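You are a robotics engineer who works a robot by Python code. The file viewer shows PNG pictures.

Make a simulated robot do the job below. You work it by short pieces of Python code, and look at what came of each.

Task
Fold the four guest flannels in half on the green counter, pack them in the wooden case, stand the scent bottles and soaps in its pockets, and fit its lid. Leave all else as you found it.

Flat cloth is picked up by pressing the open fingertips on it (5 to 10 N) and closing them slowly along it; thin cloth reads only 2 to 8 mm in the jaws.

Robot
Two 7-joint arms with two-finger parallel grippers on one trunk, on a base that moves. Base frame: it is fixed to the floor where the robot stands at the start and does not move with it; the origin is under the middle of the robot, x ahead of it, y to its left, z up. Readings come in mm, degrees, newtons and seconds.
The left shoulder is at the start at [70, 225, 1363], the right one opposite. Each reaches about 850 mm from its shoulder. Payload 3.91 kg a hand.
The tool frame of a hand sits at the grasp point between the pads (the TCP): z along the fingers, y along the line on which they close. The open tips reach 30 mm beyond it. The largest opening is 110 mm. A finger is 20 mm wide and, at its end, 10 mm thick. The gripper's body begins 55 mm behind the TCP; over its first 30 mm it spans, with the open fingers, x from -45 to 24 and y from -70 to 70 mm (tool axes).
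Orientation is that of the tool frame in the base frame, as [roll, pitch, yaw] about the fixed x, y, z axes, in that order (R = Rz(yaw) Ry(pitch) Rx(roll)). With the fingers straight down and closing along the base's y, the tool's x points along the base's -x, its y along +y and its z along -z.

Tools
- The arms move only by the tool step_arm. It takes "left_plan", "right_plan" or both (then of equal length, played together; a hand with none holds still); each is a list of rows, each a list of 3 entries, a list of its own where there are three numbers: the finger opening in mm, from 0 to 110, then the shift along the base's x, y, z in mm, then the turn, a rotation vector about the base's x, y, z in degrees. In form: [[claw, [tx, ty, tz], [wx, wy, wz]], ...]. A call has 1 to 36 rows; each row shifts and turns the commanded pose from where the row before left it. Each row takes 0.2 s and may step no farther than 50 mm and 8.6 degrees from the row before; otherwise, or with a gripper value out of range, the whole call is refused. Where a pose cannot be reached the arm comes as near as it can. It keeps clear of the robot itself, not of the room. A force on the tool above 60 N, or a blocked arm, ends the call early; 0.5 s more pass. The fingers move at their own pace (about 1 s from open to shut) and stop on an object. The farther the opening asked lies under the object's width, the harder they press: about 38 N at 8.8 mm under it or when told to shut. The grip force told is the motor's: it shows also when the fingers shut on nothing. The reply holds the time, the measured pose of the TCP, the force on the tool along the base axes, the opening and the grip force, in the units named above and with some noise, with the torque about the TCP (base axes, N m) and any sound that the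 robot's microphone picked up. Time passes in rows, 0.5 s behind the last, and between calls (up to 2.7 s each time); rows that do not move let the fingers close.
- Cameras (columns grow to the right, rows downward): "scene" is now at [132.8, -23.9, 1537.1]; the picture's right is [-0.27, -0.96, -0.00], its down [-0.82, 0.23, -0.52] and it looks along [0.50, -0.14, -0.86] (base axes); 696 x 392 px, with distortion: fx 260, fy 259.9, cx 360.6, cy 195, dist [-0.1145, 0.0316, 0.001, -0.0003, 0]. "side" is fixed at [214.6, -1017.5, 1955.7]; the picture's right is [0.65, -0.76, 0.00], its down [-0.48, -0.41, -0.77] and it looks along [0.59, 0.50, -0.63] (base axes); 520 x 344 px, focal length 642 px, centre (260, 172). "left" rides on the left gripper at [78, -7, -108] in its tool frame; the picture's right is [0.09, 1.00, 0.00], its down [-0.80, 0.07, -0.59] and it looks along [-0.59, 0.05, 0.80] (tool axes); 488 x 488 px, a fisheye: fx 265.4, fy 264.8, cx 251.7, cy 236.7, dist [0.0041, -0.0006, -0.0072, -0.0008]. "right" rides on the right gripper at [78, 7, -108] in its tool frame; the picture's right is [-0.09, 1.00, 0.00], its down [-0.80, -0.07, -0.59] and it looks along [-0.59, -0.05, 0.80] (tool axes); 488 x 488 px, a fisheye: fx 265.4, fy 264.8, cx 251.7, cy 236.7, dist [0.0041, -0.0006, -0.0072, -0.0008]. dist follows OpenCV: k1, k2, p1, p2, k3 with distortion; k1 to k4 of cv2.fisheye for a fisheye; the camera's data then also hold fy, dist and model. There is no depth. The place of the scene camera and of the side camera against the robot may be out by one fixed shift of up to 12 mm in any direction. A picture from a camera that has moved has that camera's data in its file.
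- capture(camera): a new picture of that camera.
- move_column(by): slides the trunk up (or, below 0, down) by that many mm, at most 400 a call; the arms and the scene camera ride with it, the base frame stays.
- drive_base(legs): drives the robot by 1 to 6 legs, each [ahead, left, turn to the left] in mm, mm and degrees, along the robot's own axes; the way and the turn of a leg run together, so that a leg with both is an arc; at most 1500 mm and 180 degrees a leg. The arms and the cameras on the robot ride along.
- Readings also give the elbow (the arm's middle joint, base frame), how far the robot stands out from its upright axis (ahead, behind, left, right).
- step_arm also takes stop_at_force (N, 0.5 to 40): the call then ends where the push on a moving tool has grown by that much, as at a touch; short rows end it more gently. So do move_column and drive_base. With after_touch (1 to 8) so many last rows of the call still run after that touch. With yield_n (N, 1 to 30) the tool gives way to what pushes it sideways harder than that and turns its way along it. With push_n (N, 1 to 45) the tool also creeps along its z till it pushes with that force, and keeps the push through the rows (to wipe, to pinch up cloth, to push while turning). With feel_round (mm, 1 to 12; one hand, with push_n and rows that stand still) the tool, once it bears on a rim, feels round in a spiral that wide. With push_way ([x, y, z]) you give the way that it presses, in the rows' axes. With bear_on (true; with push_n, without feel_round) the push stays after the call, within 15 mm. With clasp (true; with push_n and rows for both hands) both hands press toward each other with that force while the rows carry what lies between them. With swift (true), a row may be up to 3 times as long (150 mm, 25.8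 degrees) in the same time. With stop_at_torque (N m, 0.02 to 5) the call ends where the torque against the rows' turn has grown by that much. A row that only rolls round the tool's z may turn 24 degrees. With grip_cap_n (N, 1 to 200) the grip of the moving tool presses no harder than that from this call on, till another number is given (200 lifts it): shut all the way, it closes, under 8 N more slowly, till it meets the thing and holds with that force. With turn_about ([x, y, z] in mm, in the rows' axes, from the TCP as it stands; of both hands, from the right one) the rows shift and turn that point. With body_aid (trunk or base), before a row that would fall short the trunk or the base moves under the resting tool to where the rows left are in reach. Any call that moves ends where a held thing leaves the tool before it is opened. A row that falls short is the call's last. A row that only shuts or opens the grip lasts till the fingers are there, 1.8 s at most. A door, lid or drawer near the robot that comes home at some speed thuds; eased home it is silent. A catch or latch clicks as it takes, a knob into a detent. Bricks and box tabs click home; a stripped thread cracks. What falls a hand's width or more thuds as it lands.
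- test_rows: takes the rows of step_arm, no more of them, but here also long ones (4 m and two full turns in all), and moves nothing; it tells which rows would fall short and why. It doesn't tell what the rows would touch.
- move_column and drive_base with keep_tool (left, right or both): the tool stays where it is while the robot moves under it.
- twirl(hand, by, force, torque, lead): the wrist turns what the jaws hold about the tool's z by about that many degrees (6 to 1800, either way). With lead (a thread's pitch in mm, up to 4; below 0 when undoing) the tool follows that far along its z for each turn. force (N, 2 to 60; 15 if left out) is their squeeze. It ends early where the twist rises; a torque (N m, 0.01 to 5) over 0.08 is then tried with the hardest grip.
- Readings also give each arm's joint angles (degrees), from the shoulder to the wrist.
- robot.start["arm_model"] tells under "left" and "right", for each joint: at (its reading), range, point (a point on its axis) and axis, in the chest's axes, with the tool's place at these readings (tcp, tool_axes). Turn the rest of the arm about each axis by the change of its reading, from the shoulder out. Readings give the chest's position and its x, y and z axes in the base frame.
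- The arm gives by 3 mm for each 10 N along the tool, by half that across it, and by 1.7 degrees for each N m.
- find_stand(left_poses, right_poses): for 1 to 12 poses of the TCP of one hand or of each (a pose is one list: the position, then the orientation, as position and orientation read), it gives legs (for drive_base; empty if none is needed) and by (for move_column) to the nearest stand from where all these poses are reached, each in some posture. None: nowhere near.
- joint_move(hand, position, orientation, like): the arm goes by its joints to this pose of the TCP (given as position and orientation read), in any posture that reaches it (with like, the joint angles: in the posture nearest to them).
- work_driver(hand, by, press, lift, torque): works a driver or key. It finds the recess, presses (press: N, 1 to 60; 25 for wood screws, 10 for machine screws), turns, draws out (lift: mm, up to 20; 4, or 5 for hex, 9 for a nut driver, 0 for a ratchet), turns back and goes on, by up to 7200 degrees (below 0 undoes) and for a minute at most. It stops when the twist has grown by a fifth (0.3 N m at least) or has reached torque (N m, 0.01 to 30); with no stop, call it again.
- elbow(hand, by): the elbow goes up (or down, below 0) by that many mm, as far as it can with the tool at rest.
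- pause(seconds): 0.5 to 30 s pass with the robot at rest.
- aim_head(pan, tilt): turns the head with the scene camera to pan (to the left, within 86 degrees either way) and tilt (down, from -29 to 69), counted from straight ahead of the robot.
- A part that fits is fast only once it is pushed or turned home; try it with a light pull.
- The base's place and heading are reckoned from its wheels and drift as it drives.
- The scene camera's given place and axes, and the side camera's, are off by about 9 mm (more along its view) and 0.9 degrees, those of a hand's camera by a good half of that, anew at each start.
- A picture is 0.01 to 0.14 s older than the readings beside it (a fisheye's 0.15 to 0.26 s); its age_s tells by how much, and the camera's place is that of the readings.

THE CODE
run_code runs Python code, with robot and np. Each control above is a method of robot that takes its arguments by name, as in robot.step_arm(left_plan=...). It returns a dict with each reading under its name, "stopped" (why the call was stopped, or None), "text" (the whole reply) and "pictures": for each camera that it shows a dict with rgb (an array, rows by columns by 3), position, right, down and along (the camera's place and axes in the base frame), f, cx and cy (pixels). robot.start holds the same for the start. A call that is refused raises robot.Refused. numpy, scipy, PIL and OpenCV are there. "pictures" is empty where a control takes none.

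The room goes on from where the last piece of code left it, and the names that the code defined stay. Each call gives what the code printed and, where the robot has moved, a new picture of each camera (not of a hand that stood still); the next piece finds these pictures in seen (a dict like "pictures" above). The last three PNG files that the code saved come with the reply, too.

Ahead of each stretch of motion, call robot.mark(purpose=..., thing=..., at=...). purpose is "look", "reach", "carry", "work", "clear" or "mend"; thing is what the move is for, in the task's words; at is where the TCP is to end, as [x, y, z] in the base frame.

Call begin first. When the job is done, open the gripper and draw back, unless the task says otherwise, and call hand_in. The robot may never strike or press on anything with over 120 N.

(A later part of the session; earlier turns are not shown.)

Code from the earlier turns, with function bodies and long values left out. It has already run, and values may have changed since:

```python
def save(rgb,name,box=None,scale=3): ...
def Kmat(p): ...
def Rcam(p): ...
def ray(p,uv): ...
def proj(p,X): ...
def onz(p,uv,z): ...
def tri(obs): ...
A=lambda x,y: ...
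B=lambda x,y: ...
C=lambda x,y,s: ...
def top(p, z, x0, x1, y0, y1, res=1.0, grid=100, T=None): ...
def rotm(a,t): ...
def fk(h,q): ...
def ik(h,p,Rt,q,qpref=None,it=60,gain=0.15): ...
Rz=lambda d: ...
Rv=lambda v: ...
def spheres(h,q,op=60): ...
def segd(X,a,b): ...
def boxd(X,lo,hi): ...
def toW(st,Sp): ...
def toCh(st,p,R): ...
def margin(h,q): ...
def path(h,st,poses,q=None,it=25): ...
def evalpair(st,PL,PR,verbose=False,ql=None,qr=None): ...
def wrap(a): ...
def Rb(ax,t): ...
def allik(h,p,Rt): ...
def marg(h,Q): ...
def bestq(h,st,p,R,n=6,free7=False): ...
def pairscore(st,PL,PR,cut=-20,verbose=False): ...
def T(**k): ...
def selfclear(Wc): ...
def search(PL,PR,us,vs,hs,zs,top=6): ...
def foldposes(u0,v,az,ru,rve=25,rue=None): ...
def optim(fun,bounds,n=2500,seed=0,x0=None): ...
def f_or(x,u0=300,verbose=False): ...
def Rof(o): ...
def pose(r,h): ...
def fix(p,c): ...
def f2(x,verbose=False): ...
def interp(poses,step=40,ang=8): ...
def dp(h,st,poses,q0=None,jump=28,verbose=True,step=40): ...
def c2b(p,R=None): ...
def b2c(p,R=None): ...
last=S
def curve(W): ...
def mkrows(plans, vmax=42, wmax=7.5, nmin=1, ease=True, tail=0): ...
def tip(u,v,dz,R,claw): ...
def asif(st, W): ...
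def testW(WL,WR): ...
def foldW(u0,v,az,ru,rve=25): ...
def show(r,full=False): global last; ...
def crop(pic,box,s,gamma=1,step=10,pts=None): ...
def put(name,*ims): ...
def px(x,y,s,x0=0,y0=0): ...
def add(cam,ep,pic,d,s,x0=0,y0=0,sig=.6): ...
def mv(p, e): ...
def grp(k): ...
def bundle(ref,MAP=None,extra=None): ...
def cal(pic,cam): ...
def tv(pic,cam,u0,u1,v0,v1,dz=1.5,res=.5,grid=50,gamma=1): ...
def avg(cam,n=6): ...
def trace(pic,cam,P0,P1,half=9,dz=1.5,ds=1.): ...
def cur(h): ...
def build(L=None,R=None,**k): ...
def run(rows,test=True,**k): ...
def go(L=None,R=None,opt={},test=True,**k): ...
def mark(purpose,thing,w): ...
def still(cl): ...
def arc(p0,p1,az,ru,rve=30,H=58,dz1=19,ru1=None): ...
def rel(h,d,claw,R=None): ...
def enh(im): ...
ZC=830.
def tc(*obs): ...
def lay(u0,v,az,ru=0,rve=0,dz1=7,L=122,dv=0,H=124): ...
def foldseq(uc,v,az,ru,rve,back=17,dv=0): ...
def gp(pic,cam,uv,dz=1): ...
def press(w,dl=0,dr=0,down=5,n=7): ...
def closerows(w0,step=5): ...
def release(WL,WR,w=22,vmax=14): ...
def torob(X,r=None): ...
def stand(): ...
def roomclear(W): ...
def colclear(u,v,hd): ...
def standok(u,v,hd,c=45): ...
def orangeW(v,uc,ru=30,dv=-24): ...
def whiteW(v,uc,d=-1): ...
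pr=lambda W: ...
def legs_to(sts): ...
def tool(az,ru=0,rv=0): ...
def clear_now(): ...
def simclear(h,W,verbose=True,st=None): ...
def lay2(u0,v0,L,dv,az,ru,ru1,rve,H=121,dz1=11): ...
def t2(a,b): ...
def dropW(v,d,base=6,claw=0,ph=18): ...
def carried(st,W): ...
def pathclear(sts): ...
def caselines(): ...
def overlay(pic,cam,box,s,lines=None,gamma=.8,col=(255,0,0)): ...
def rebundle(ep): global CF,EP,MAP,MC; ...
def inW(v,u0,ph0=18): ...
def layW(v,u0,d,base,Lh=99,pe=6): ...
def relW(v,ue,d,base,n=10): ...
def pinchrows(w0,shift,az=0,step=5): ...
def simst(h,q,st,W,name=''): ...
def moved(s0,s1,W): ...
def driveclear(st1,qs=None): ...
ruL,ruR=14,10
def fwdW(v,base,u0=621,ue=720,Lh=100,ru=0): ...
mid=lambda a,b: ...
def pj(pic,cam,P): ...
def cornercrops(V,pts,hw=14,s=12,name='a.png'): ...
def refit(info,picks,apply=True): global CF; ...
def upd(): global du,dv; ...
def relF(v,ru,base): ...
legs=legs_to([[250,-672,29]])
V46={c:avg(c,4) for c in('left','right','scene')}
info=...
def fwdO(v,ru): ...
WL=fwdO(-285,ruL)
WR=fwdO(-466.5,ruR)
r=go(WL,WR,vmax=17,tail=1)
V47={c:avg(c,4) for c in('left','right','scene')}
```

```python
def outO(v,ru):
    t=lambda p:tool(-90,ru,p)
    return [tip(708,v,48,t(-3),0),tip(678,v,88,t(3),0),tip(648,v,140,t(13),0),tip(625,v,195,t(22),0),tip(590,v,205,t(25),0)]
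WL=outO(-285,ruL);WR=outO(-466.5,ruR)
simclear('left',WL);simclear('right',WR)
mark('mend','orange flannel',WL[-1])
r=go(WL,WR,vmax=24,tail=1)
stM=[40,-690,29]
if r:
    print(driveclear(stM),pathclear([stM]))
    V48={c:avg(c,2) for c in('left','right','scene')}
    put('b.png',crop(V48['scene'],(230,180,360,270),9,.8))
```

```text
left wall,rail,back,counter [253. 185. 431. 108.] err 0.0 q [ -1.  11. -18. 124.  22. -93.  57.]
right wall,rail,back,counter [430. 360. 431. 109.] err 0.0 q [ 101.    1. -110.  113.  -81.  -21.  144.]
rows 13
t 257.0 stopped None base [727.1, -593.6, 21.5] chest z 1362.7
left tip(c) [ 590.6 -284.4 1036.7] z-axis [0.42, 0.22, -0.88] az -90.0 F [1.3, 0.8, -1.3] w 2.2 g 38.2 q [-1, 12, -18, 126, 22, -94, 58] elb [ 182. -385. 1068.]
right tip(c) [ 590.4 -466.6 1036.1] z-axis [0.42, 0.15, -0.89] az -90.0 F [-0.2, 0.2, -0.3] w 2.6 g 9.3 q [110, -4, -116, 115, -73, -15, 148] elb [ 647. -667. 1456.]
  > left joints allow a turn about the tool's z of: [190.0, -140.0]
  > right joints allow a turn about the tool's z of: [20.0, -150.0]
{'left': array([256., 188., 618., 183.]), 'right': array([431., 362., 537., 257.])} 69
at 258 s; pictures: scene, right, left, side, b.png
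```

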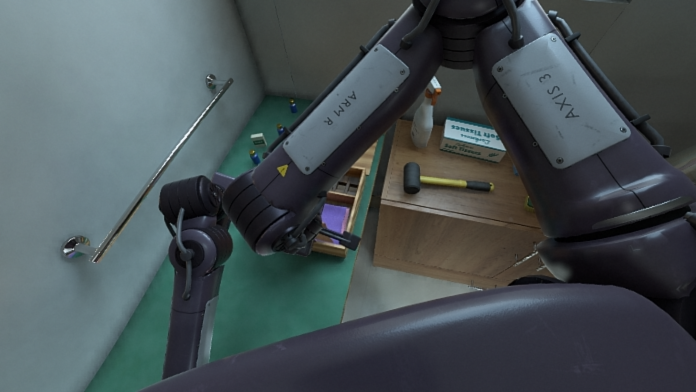

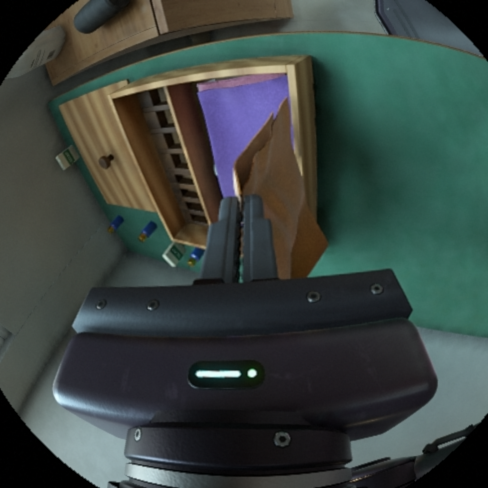

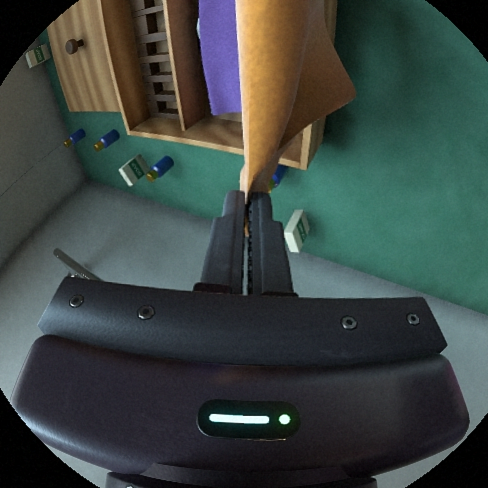

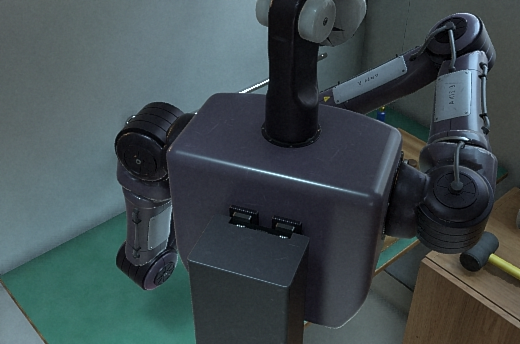

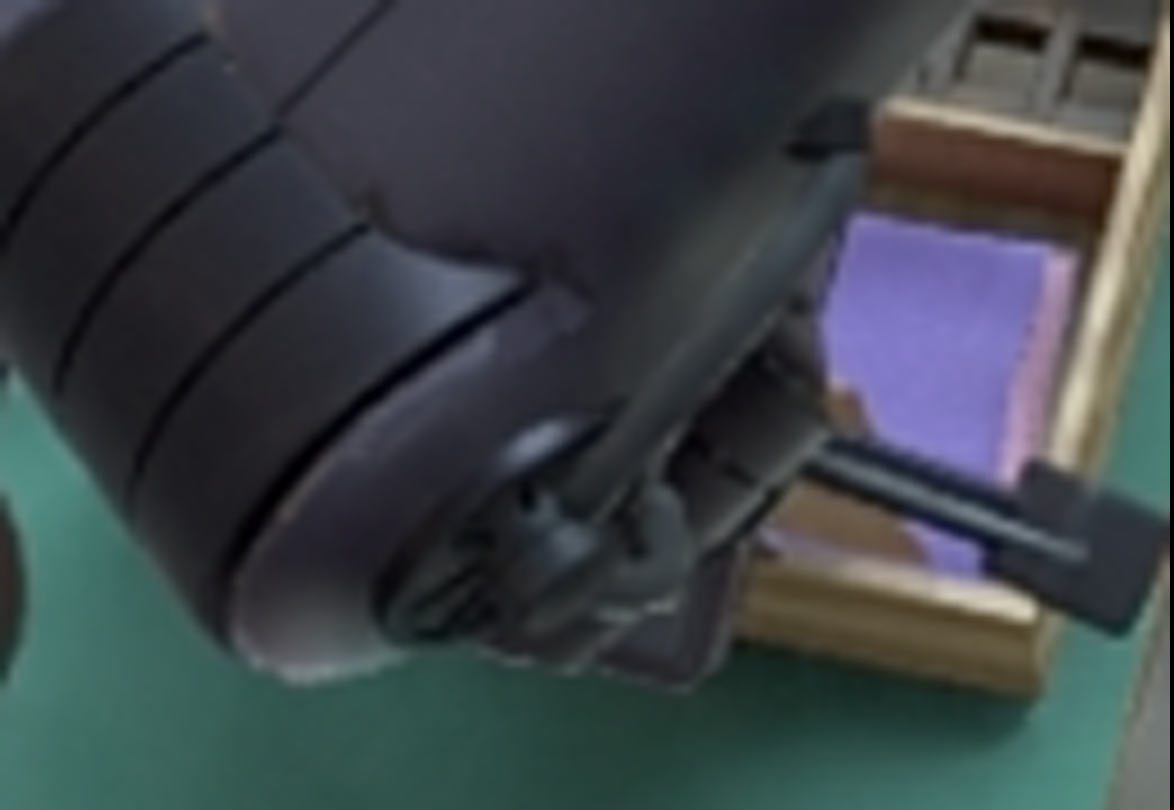

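```python
legs=legs_to([stM]);print(legs)
robot.mark(purpose='mend',thing='orange flannel',at=c2b([408,-385,ZC+41]).round().tolist())
r=robot.drive_base(legs=legs);show(r);print(stand())
def layM(v,ru):
    t=lambda p:tool(-90,ru,p)
    return [tip(335,v,172,t(23),0),tip(312,v,136,t(20),0),tip(314,v,116,t(17),0),tip(330,v,90,t(12),0),tip(368,v,52,t(4),0),tip(402,v,19,t(-4),0),tip(412,v,12,t(-5),0)]
WL=layM(-296,ruL);WR=layM(-478,ruR)
simclear('left',WL);simclear('right',WR)
r=go(WL,WR,vmax=19,tail=1)
V49={c:avg(c,3) for c in('left','right','scene')}
put('c.png',tv(V49['left'],'left',260,460,-550,-230,dz=2,res=.4),tv(V49['right'],'right',260,460,-550,-230,dz=2,res=.4))
```

```text
[[-190.8, 85.9, -0.03]]
t 260.0 stopped None base [519.1, -582.1, 21.5] chest z 1362.7
left tip(c) [ 381.3 -299.5 1036.9] z-axis [0.42, 0.22, -0.88] az -89.8 F [1.2, 1.3, -0.7] w 2.2 g 38.1 q [-1, 12, -18, 126, 22, -94, 58] elb [ -25. -403. 1068.]
right tip(c) [ 381.4 -481.4 1036.7] z-axis [0.42, 0.15, -0.89] az -89.7 F [1.5, -0.1, -0.9] w 2.6 g 9.7 q [110, -4, -116, 115, -73, -15, 148] elb [ 439. -682. 1456.]
[np.float64(40.81380359193109), np.float64(-688.48410552165), np.float64(29.031324004091264), 1362.7]
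left wall,rail,back,counter [265. 207. 740.  88.] err 0.0 q [ 19.   6. -32.  74.  23. -92.  68.]
right wall,rail,back,counter [442. 379. 697.  89.] err 0.0 q [  81.   12. -126.   84.  -41.   -2.  102.]
rows 18
t 265.0 stopped None base [519.2, -582.1, 21.5] chest z 1360.9
left tip(c) [ 411.7 -296.2  844.3] z-axis [-0.08, 0.24, -0.97] az -90.2 F [0.5, 0.2, 0.4] w 2.0 g 38.3 q [18, 7, -32, 77, 22, -93, 68] elb [  73. -382. 1081.]
right tip(c) [ 412.7 -478.5  843.7] z-axis [-0.09, 0.17, -0.98] az -90.0 F [1.5, 0.0, 0.4] w 2.6 g 9.3 q [82, 12, -125, 86, -42, -3, 102] elb [ 489. -752. 1308.]
  > left joints allow a turn about the tool's z of: [340.0, -150.0]
  > right joints allow a turn about the tool's z of: [160.0, -290.0]
at 265 s; pictures: scene, right, left, side, c.png
```

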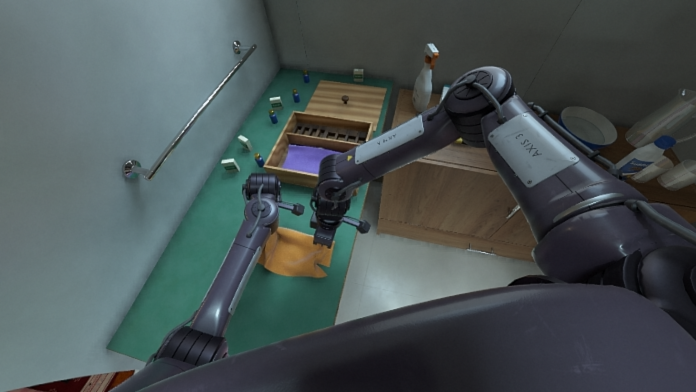

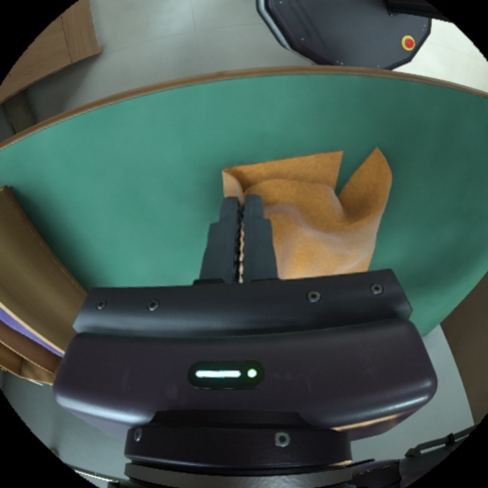

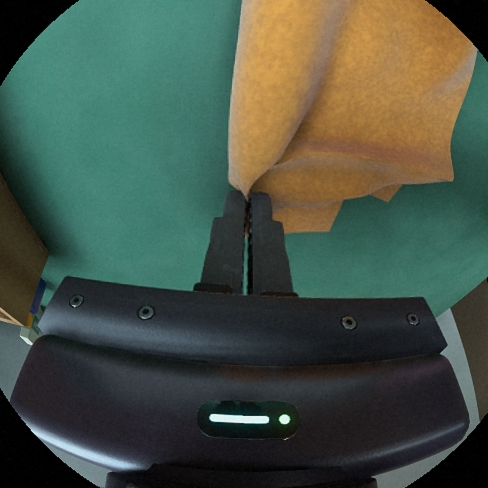

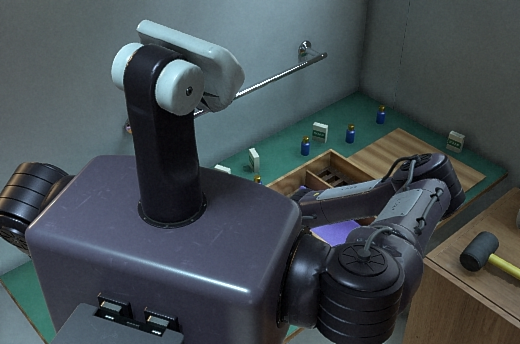

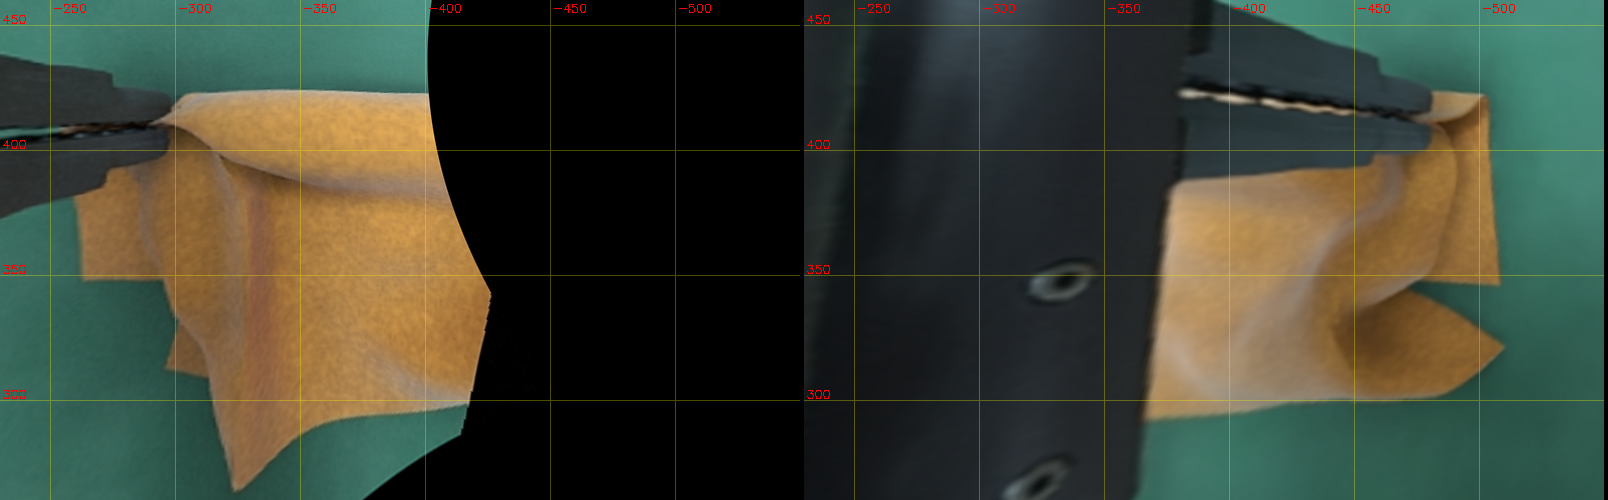

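```python
put('b.png',crop(V49['scene'],(240,210,360,295),9,.8))
def relayM(dv_,ru):
    t=lambda p:tool(-90,ru,p)
    return [tip(400,-290+dv_,35,t(0),0),tip(350,-265+dv_,120,t(14),0),tip(285,-225+dv_,170,t(24),0),tip(238,-205+dv_,160,t(26),0)],[tip(262,-205+dv_,130,t(20),0),tip(300,-205+dv_,100,t(13),0),tip(340,-205+dv_,62,t(5),0),tip(380,-205+dv_,22,t(-3),0),tip(394,-205+dv_,12,t(-5),0)]
aL,bL=relayM(0,ruL);aR,bR=relayM(-182,ruR)
simclear('left',aL+bL);simclear('right',aR+bR)
print(T(**build(aL+bL,aR+bR,vmax=22)))
for h,v,ru in(('left',-205,ruL),('right',-387,ruR)):
    t=lambda p:tool(-90,ru,p)
    simst(h,last[h+'_joint angles'],stand(),[cur(h),tip(282,v,2,t(3),0),tip(330,v,90,t(10),0),tip(425,v,125,t(14),0),tip(510,v,70,t(15),0),tip(545,v,12,t(15),0)],'flip')
```

```text
left wall,rail,back,counter [173. 122. 740.  88.] err 0.0 q [ 23.   4. -22.  65.  50. -86.  31.]
right wall,rail,back,counter [352. 291. 696.  89.] err 37.0 q [  71.   -1. -110.   62.  -54.   -4.   93.]
right hand would fall short: row 12, 13, 14, 15 (row 12: the arm would meet the robot's body; short by 9.0 mm and 1.0 degrees; the last pose is in reach with the trunk moved by -300.0 mm; with body_aid the robot looks for a place from which the rows are in reach)
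flip left wall,rail,back,counter [177. 108. 645.  76.] err 0.0 marg -5.0 q [ 34.  -3. -10.  46.  11. -62.  59.]
flip right wall,rail,back,counter [353. 282. 645.  77.] err 0.0 marg 7.0 q [ 63.   0. -93.  46. -53. -28.  68.]
at 265 s; pictures: scene, side, b.png
```

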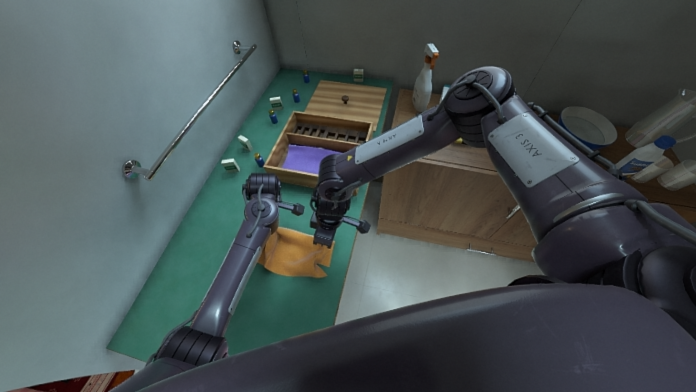

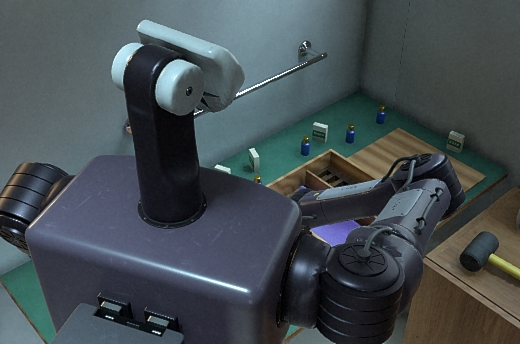

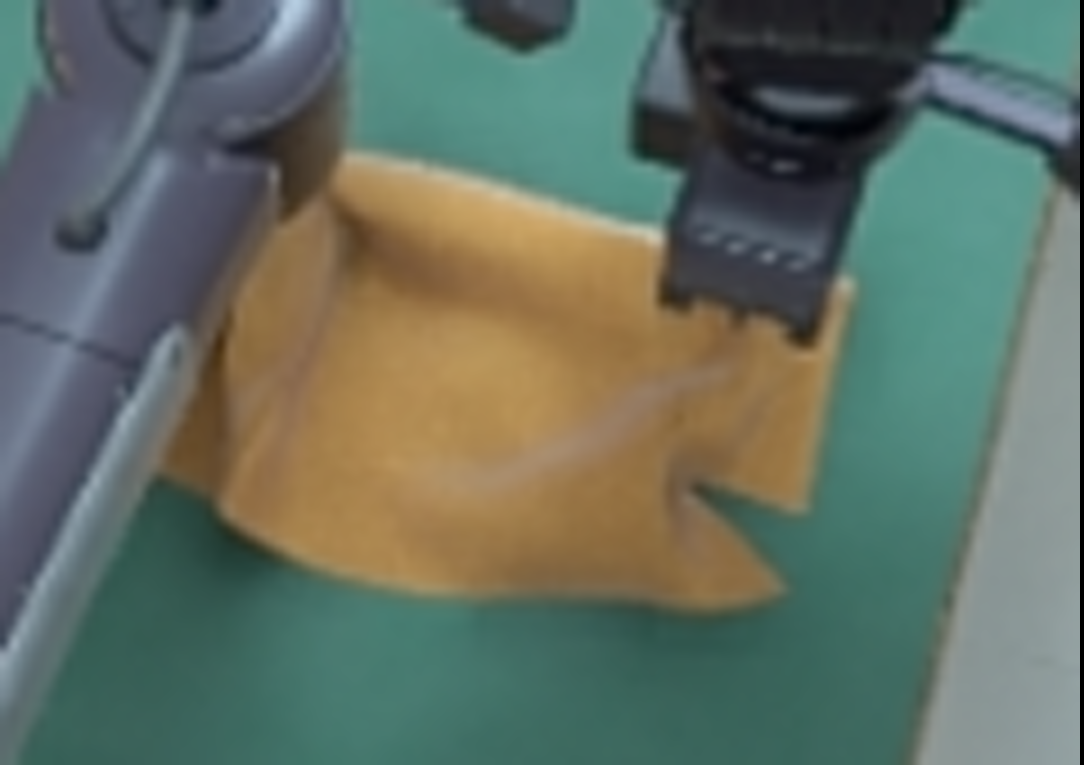

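```python
def seqM(v,ru,s=0):
    t=lambda p:tool(-90,ru,p)
    lay=[tip(240+s,v,160,t(25),0),tip(262+s,v,131,t(20),0),tip(300+s,v,100,t(13),0),tip(340+s,v,62,t(5),0),tip(380+s,v,22,t(-3),0),tip(394+s,v,12,t(-5),0)]
    flip=[tip(282+s,v,2,t(3),0),tip(330+s,v,90,t(12),0),tip(425+s,v,125,t(20),0),tip(510+s,v,70,t(24),0),tip(545+s,v,12,t(24),0)]
    return lay,flip
for st in([-35,-688,29],[-45,-670,25],[-30,-680,27]):
    print(st,round(colclear(*st)),pathclear([st]))
    Ws={}
    for h,v,ru in(('left',-300,ruL),('right',-482,ruR)):
        lay,flip=seqM(v,ru)
        q=simst(h,last[h+'_joint angles'],st,moved(stand(),st,[cur(h)])+lay,'lay')
        q=simst(h,q,st,lay[-1:]+flip,'flip');Ws[h]=asif(st+[stand()[3]],lay+flip)
    print(testW(Ws['left'],Ws['right']))
```

```text
[-35, -688, 29] 148 97
lay left wall,rail,back,counter [268. 213. 758.  88.] err 0.0 marg -5.0 q [ 29.  -2. -31.  57.  23. -88.  67.]
flip left wall,rail,back,counter [269. 203. 657.  63.] err 0.0 marg -2.0 q [ 39. -11. -18.  35.  10. -49.  70.]
lay right wall,rail,back,counter [445. 384. 758.  89.] err 0.0 marg 4.0 q [  71.   19. -107.   74.  -54.   -5.   83.]
flip right wall,rail,back,counter [445. 377. 657.  64.] err 0.0 marg 9.0 q [ 62.  19. -94.  64. -45. -36.  63.]
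every row is in reach
[-45, -670, 25] 142 97
lay left wall,rail,back,counter [268. 213. 758.  88.] err 0.0 marg -5.0 q [ 27.   0. -31.  60.  24. -90.  68.]
flip left wall,rail,back,counter [269. 203. 657.  63.] err 0.0 marg -3.0 q [ 36.  -9. -17.  41.  12. -52.  71.]
lay right wall,rail,back,counter [445. 384. 758.  89.] err 0.0 marg 6.0 q [  71.   16. -107.   71.  -54.   -4.   79.]
flip right wall,rail,back,counter [445. 377. 657.  64.] err 0.0 marg 10.0 q [ 62.  17. -94.  61. -44. -34.  59.]
every row is in reach
[-30, -680, 27] 137 97
lay left wall,rail,back,counter [268. 213. 758.  88.] err 0.0 marg -5.0 q [ 26.   1. -31.  62.  24. -90.  67.]
flip left wall,rail,back,counter [269. 203. 657.  63.] err 0.0 marg -2.0 q [ 34.  -9. -18.  43.  12. -52.  69.]
lay right wall,rail,back,counter [445. 384. 758.  89.] err 0.0 marg 4.0 q [  71.   17. -107.   74.  -54.   -5.   82.]
flip right wall,rail,back,counter [445. 377. 657.  64.] err 0.0 marg 9.0 q [ 62.  18. -94.  64. -45. -36.  63.]
every row is in reach
at 265 s; pictures: scene, side
```

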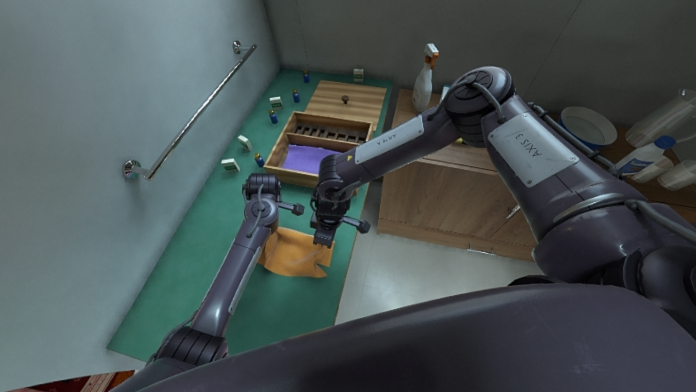

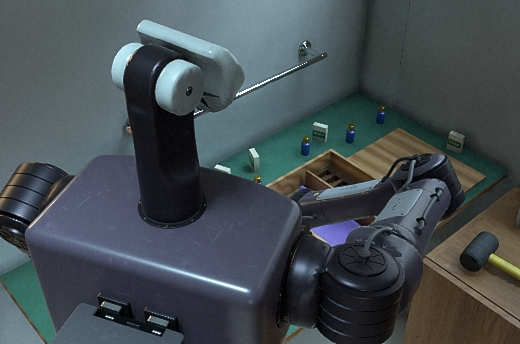

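```python
def upM(v,ru):
    t=lambda p:tool(-90,ru,p)
    return [tip(400,v,35,t(0),0),tip(355,v,115,t(14),0),tip(320,v,168,t(25),0)]
WL=upM(-296,ruL);WR=upM(-478,ruR)
robot.mark(purpose='mend',thing='orange flannel',at=c2b([384,-385,ZC+41]).round().tolist())
r=go(WL,WR,vmax=26)
if r:
    r=robot.drive_base(legs=legs_to([[-48,-686,29]]));show(r);print(stand())
    _=avg('left',4)
    V50={c:avg(c,3) for c in('left','right','scene')}
    put('a.png',crop(V50['left'],(130,0,370,240),4,.9),crop(V50['right'],(130,40,370,280),4,.9))
```

```text
rows 9
t 267.9 stopped None base [519.2, -582.1, 21.5] chest z 1363.9
left tip(c) [ 319.4 -295.7 1000.2] z-axis [0.42, 0.22, -0.88] az -90.0 F [0.6, 1.8, -0.4] w 2.0 g 38.0 q [-18, 8, -11, 132, 24, -85, 48] elb [ -90. -458. 1075.]
right tip(c) [ 319.2 -477.6  999.7] z-axis [0.42, 0.16, -0.89] az -90.0 F [-0.8, -0.4, -0.9] w 2.6 g 9.6 q [102, -15, -116, 112, -78, -19, 159] elb [ 410. -633. 1416.]
  > left joints allow a turn about the tool's z of: [210.0, -160.0]
  > right joints allow a turn about the tool's z of: [10.0, -70.0]
t 269.7 stopped None base [431.8, -567.0, 21.1] chest z 1363.9
left tip(c) [ 229.5 -292.2 1001.2] z-axis [0.42, 0.22, -0.88] az -89.9 F [1.4, 1.6, -0.7] w 2.0 g 38.0 q [-18, 8, -11, 132, 24, -85, 48] elb [-177. -457. 1074.]
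right tip(c) [ 229.  -473.8 1000.2] z-axis [0.42, 0.16, -0.89] az -90.0 F [-0.2, 0.5, 1.0] w 2.6 g 9.9 q [102, -15, -116, 112, -77, -19, 159] elb [ 321. -630. 1416.]
[np.float64(-47.71222003811228), np.float64(-684.9566219635012), np.float64(28.631324004091265), 1363.9]
at 271 s; pictures: scene, right, left, side, a.png
```

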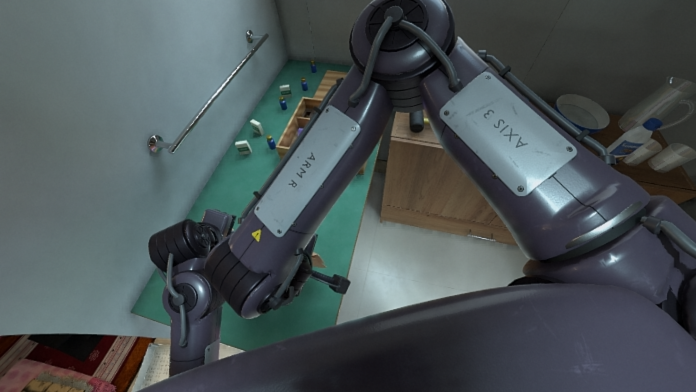

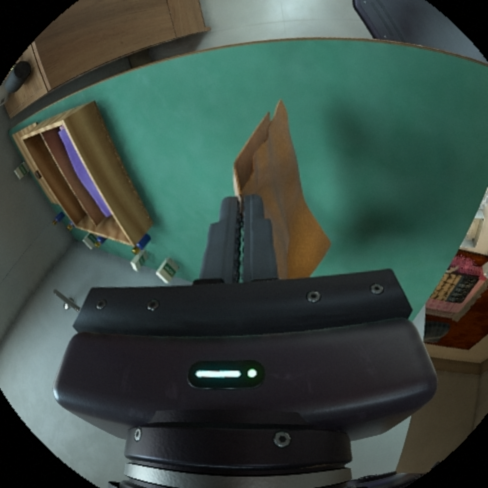

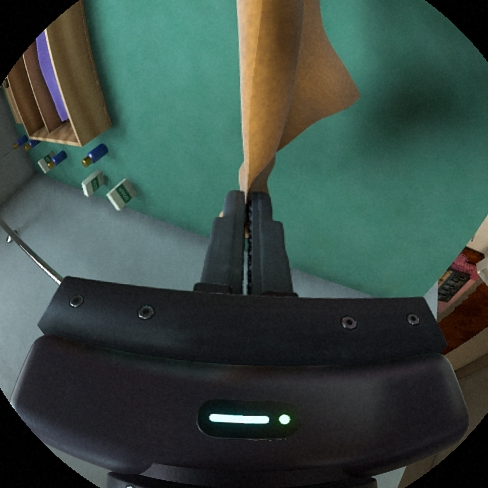

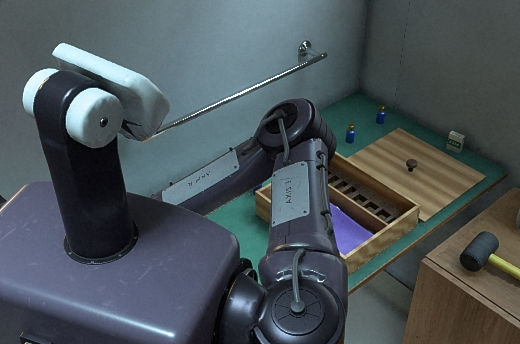

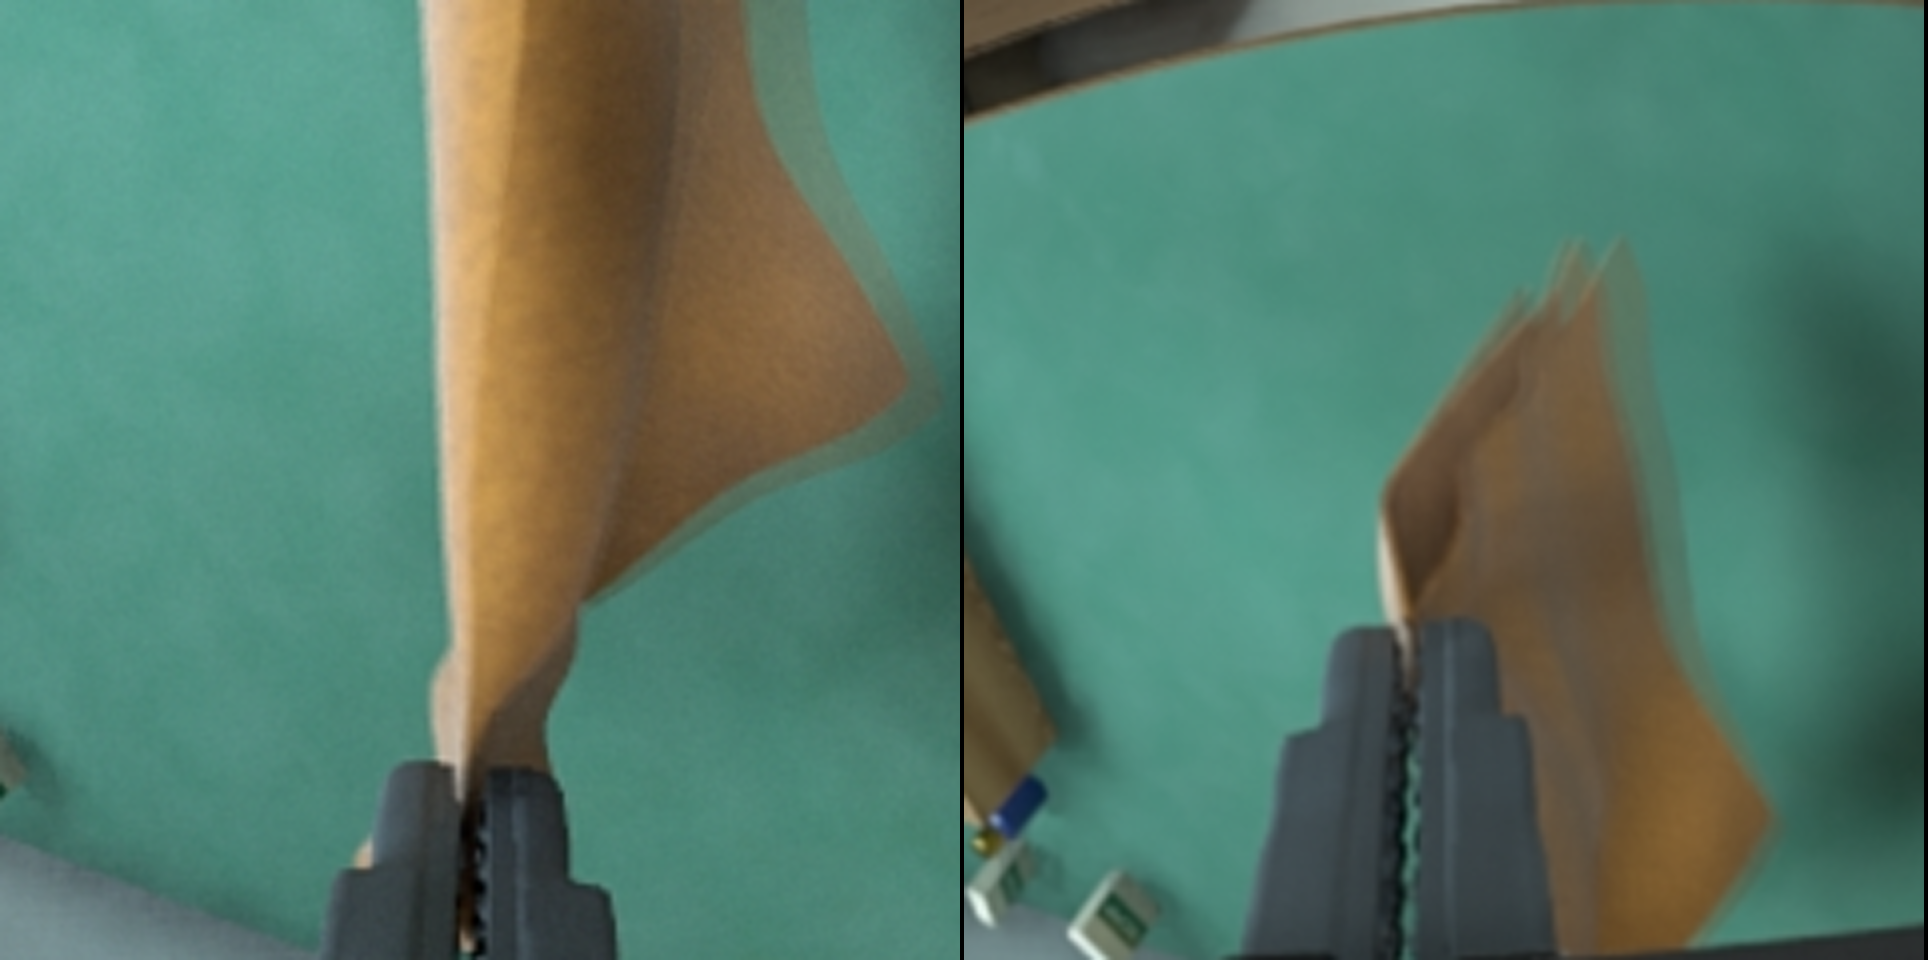

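```python
def layM(v,ru):
    t=lambda p:tool(-90,ru,p)
    return [tip(231,v,146,t(22),0),tip(272,v,123,t(17),0),tip(308,v,95,t(11),0),tip(343,v,60,t(5),0),tip(380,v,20,t(-3),0),tip(395,v,12,t(-5),0)]
WL=layM(-292,ruL);WR=layM(-474,ruR)
r=go(WL,WR,vmax=19,tail=1)
V51={c:avg(c,3) for c in('left','right','scene')}
put('c.png',tv(V51['left'],'left',230,440,-550,-230,dz=2,res=.4),tv(V51['right'],'right',230,440,-550,-230,dz=2,res=.4))
put('b.png',crop(V51['scene'],(250,195,370,280),9,.8))
```

```text
rows 16
t 274.4 stopped None base [432.1, -567.1, 21.1] chest z 1363.9
left tip(c) [ 397.7 -295.1  845.7] z-axis [-0.09, 0.24, -0.97] az -90.1 F [0.6, 0.3, 2.7] w 1.9 g 38.7 q [31, -3, -30, 54, 21, -87, 68] elb [  63. -395. 1116.]
right tip(c) [ 397.2 -475.7  844.2] z-axis [-0.09, 0.18, -0.98] az -90.2 F [0.8, -1.2, 2.8] w 2.6 g 9.5 q [81, 14, -123, 75, -43, 4, 92] elb [ 403. -760. 1306.]
  > left joints allow a turn about the tool's z of: [360.0, -80.0]
  > right joints allow a turn about the tool's z of: [170.0, -280.0]
at 274 s; pictures: scene, right, left, side, c.png, b.png
```

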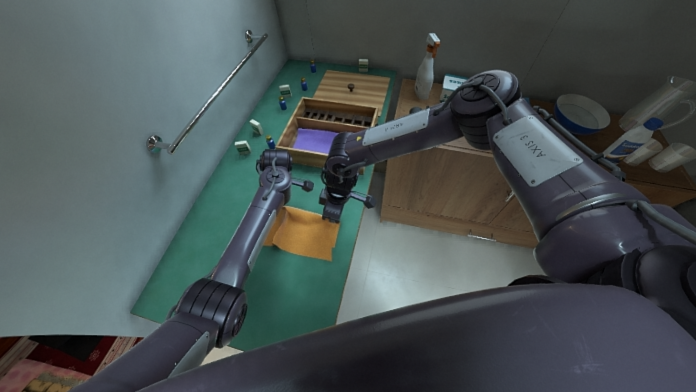

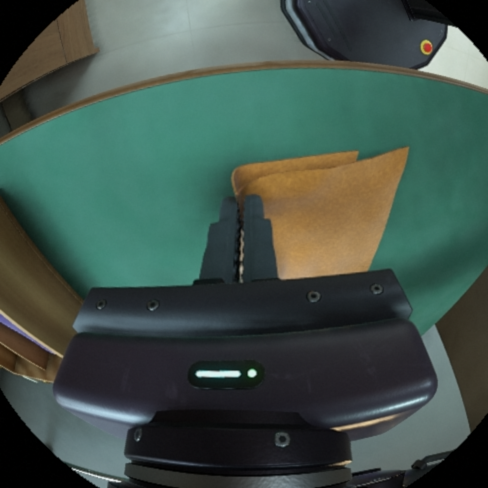

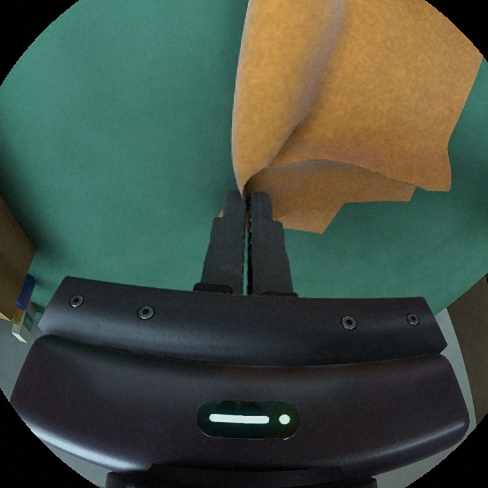

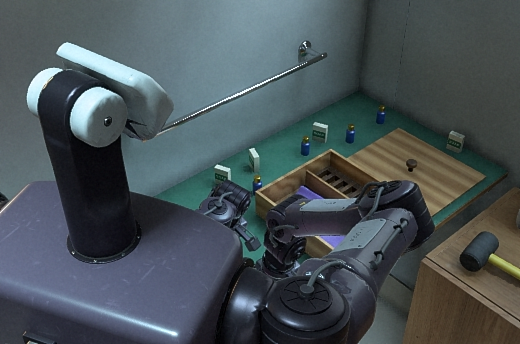

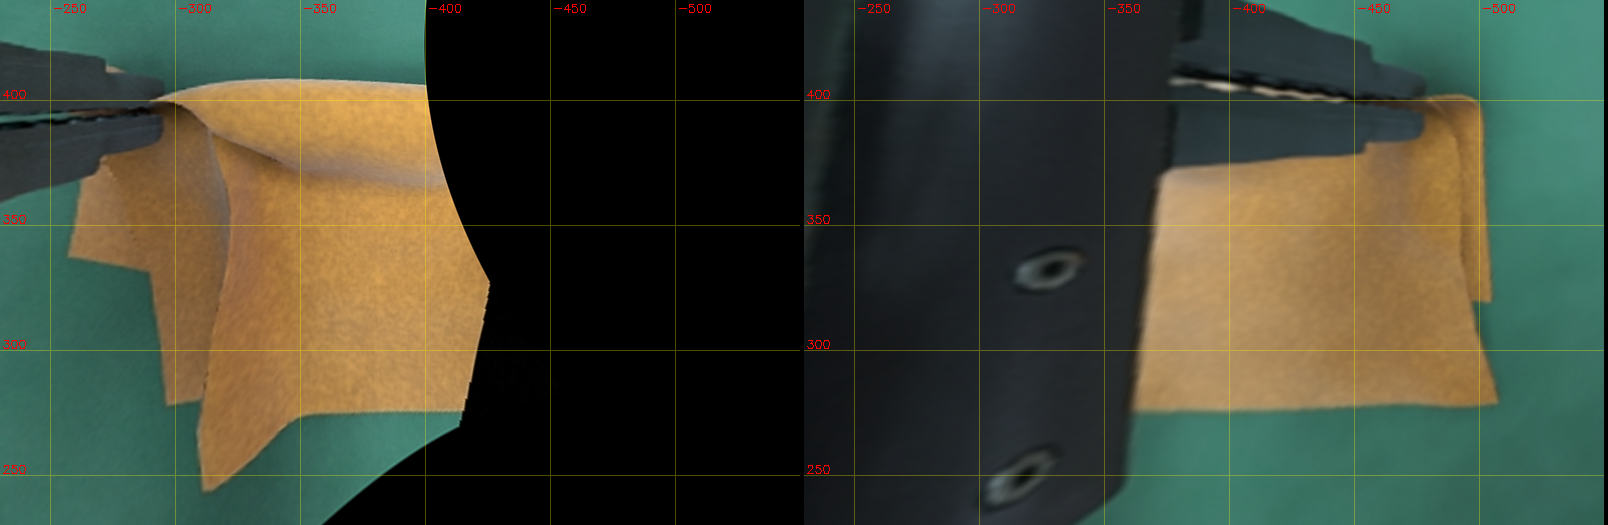

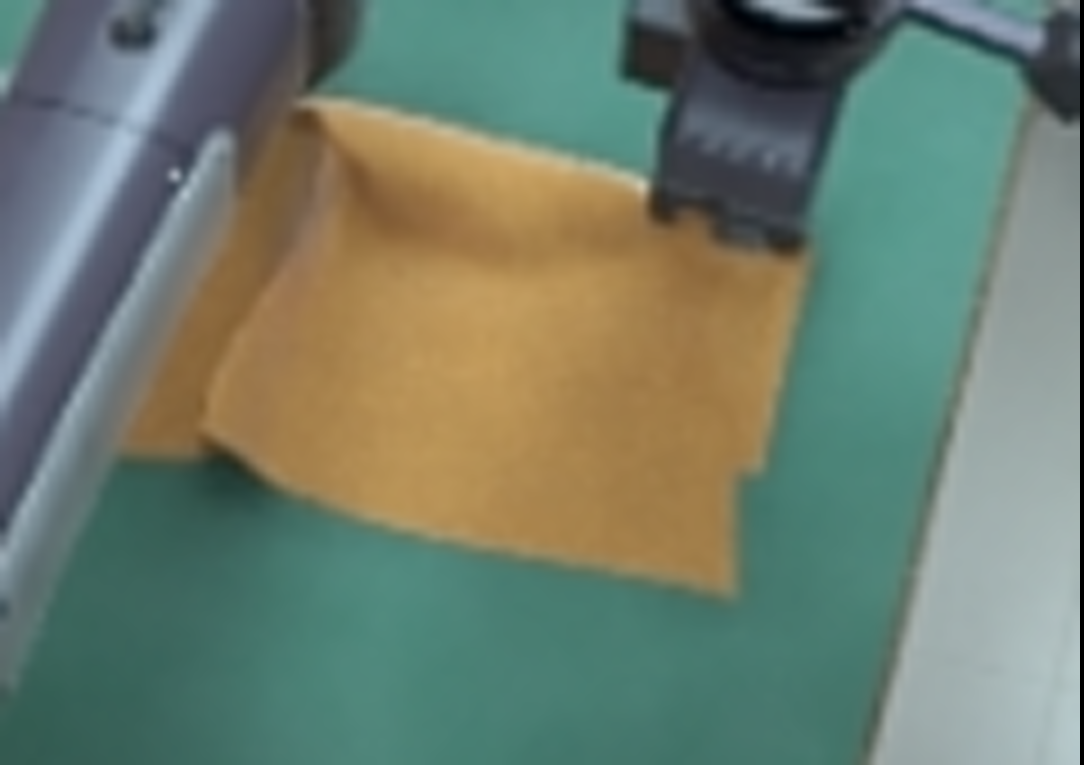

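```python
def relM(v,ru,v2):
    t=lambda p:tool(-90,ru,p)
    return [tip(400,v,13,t(-5),17),tip(408,v,20,t(-4),17),tip(410,v,50,t(-2),17),tip(375,v,75,t(3),22),tip(315,v2,68,tool(-90,ru*.6,5),26)]
WL=relM(-295,ruL,-300);WR=relM(-476,ruR,-483)
r=release(WL,WR,w=17,vmax=22)
V52={c:avg(c,3) for c in('left','right','scene')}
put('c.png',tv(V52['left'],'left',230,440,-550,-230,dz=2,res=.4),tv(V52['right'],'right',230,440,-550,-230,dz=2,res=.4))
put('b.png',crop(V52['scene'],(250,195,370,280),9,.8))
```

```text
t 277.7 stopped None base [432.1, -567.0, 21.1] chest z 1364.1
left tip(c) [ 313.7 -297.2  897.9] z-axis [0.09, 0.15, -0.98] az -89.9 F [0.6, 1.0, 1.0] w 23.9 g 0.1 q [9, 7, -23, 94, 24, -94, 60] elb [ -55. -397. 1072.]
right tip(c) [ 314.6 -482.3  898.2] z-axis [0.08, 0.1, -0.99] az -89.8 F [0.1, -1.3, -1.4] w 24.6 g 0.1 q [87, 10, -120, 96, -56, -13, 114] elb [ 399. -734. 1339.]
  > left joints allow a turn about the tool's z of: [310.0, -160.0]
  > right joints allow a turn about the tool's z of: [70.0, -300.0]
at 278 s; pictures: scene, right, left, side, c.png, b.png
```

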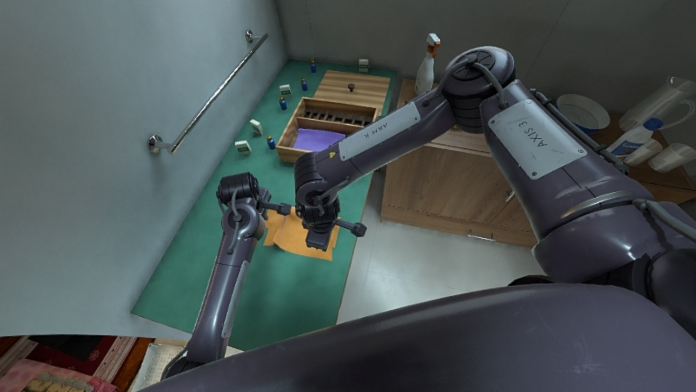

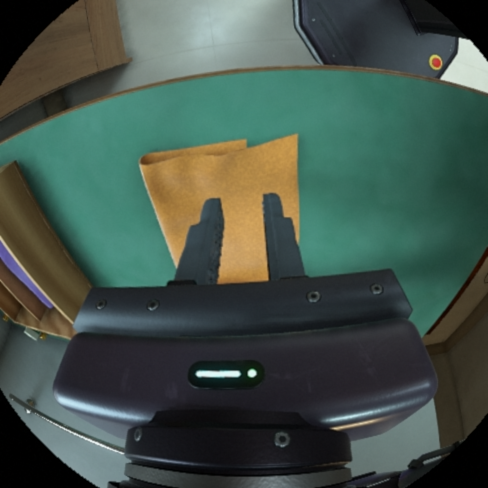

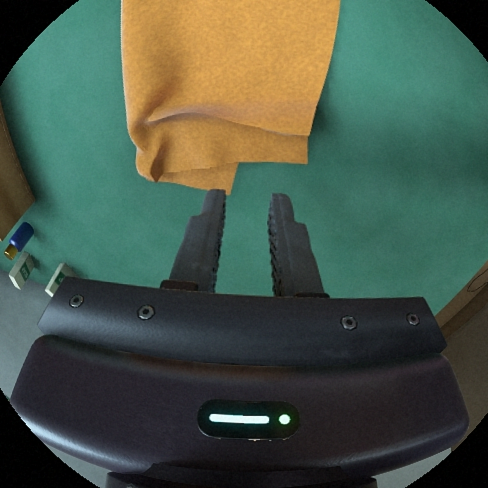

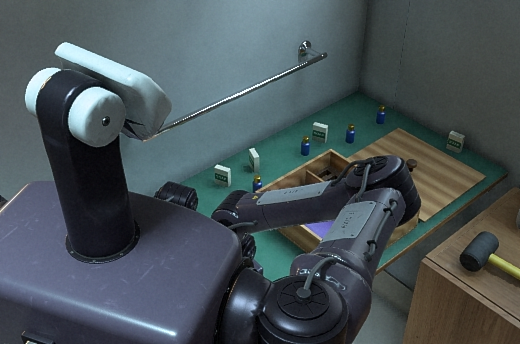

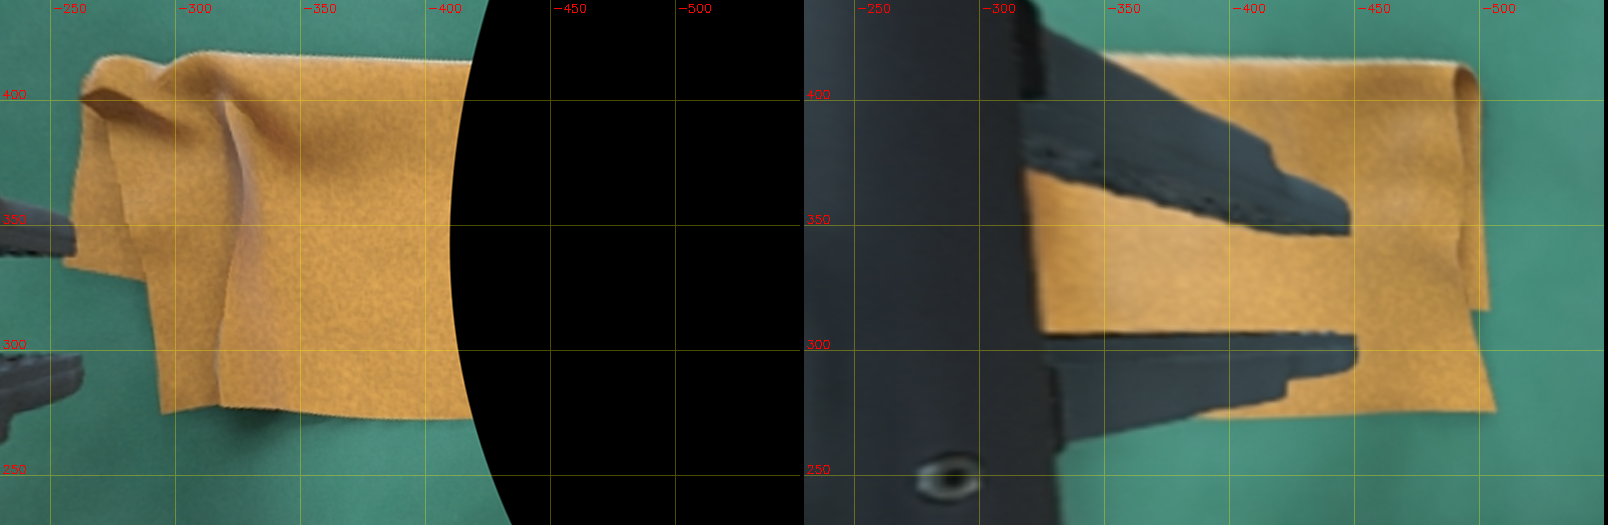

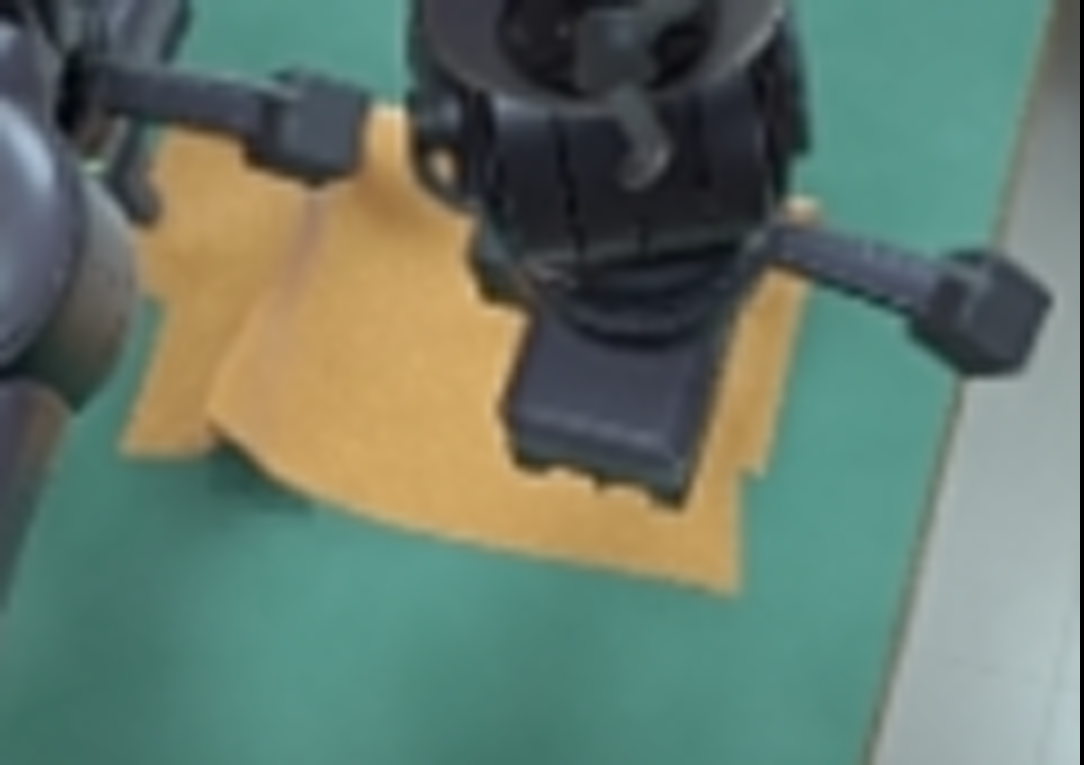

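```python
WL=[tip(298,-302,35,tool(-84,3,2),25),tip(295.5,-304,16,tool(-82),25),tip(295.5,-304,5,tool(-82),25)]
WR=[tip(296,-484,35,tool(-90,2,2),25),tip(293,-484,16,tool(-90),25),tip(293,-484,5,tool(-90),25)]
simclear('left',WL);simclear('right',WR)
mark('mend','orange flannel',WL[-1])
r=go(WL,WR,vmax=22)
if r:
    r=press(25,0,0,down=3,n=5)
```

```text
left wall,rail,back,counter [247. 198. 856.  88.] err 0.0 q [  9.  -2. -12.  82.  24. -91.  57.]
right wall,rail,back,counter [431. 370. 787.  88.] err 0.0 q [  77.    3. -121.   80.  -57.   -8.  107.]
rows 4
t 279.6 stopped None base [432.1, -567.0, 21.1] chest z 1364.1
left tip(c) [ 295.7 -303.9  834.8] z-axis [-0.0, -0.0, -1.0] az -82.3 F [-0.5, 1.8, -0.6] w 23.9 g 0.0 q [8, -1, -12, 83, 24, -91, 57] elb [ -38. -436. 1070.]
right tip(c) [ 293.7 -482.9  835.5] z-axis [0.01, -0.0, -1.0] az -90.0 F [-0.7, -0.8, 0.7] w 24.6 g 0.1 q [78, 3, -122, 82, -56, -8, 109] elb [ 376. -704. 1293.]
  > left joints allow a turn about the tool's z of: [330.0, -110.0]
  > right joints allow a turn about the tool's z of: [90.0, -300.0]
t 281.0 stopped None base [432.1, -567.1, 21.1] chest z 1364.0
left tip(c) [ 295.9 -303.9  831.8] z-axis [-0.0, -0.0, -1.0] az -82.3 F [-1.8, 1.8, 4.4] w 23.9 g 0.0 q [8, -2, -12, 82, 24, -90, 57] elb [ -36. -436. 1070.]
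right tip(c) [ 293.9 -482.9  832.2] z-axis [0.01, -0.0, -1.0] az -90.0 F [-0.6, -1.2, 4.8] w 24.6 g 0.1 q [78, 2, -123, 81, -56, -8, 109] elb [ 375. -704. 1290.]
  > left joints allow a turn about the tool's z of: [350.0, -100.0]
  > right joints allow a turn about the tool's z of: [90.0, -300.0]
at 281 s; pictures: scene, right, left, side
```

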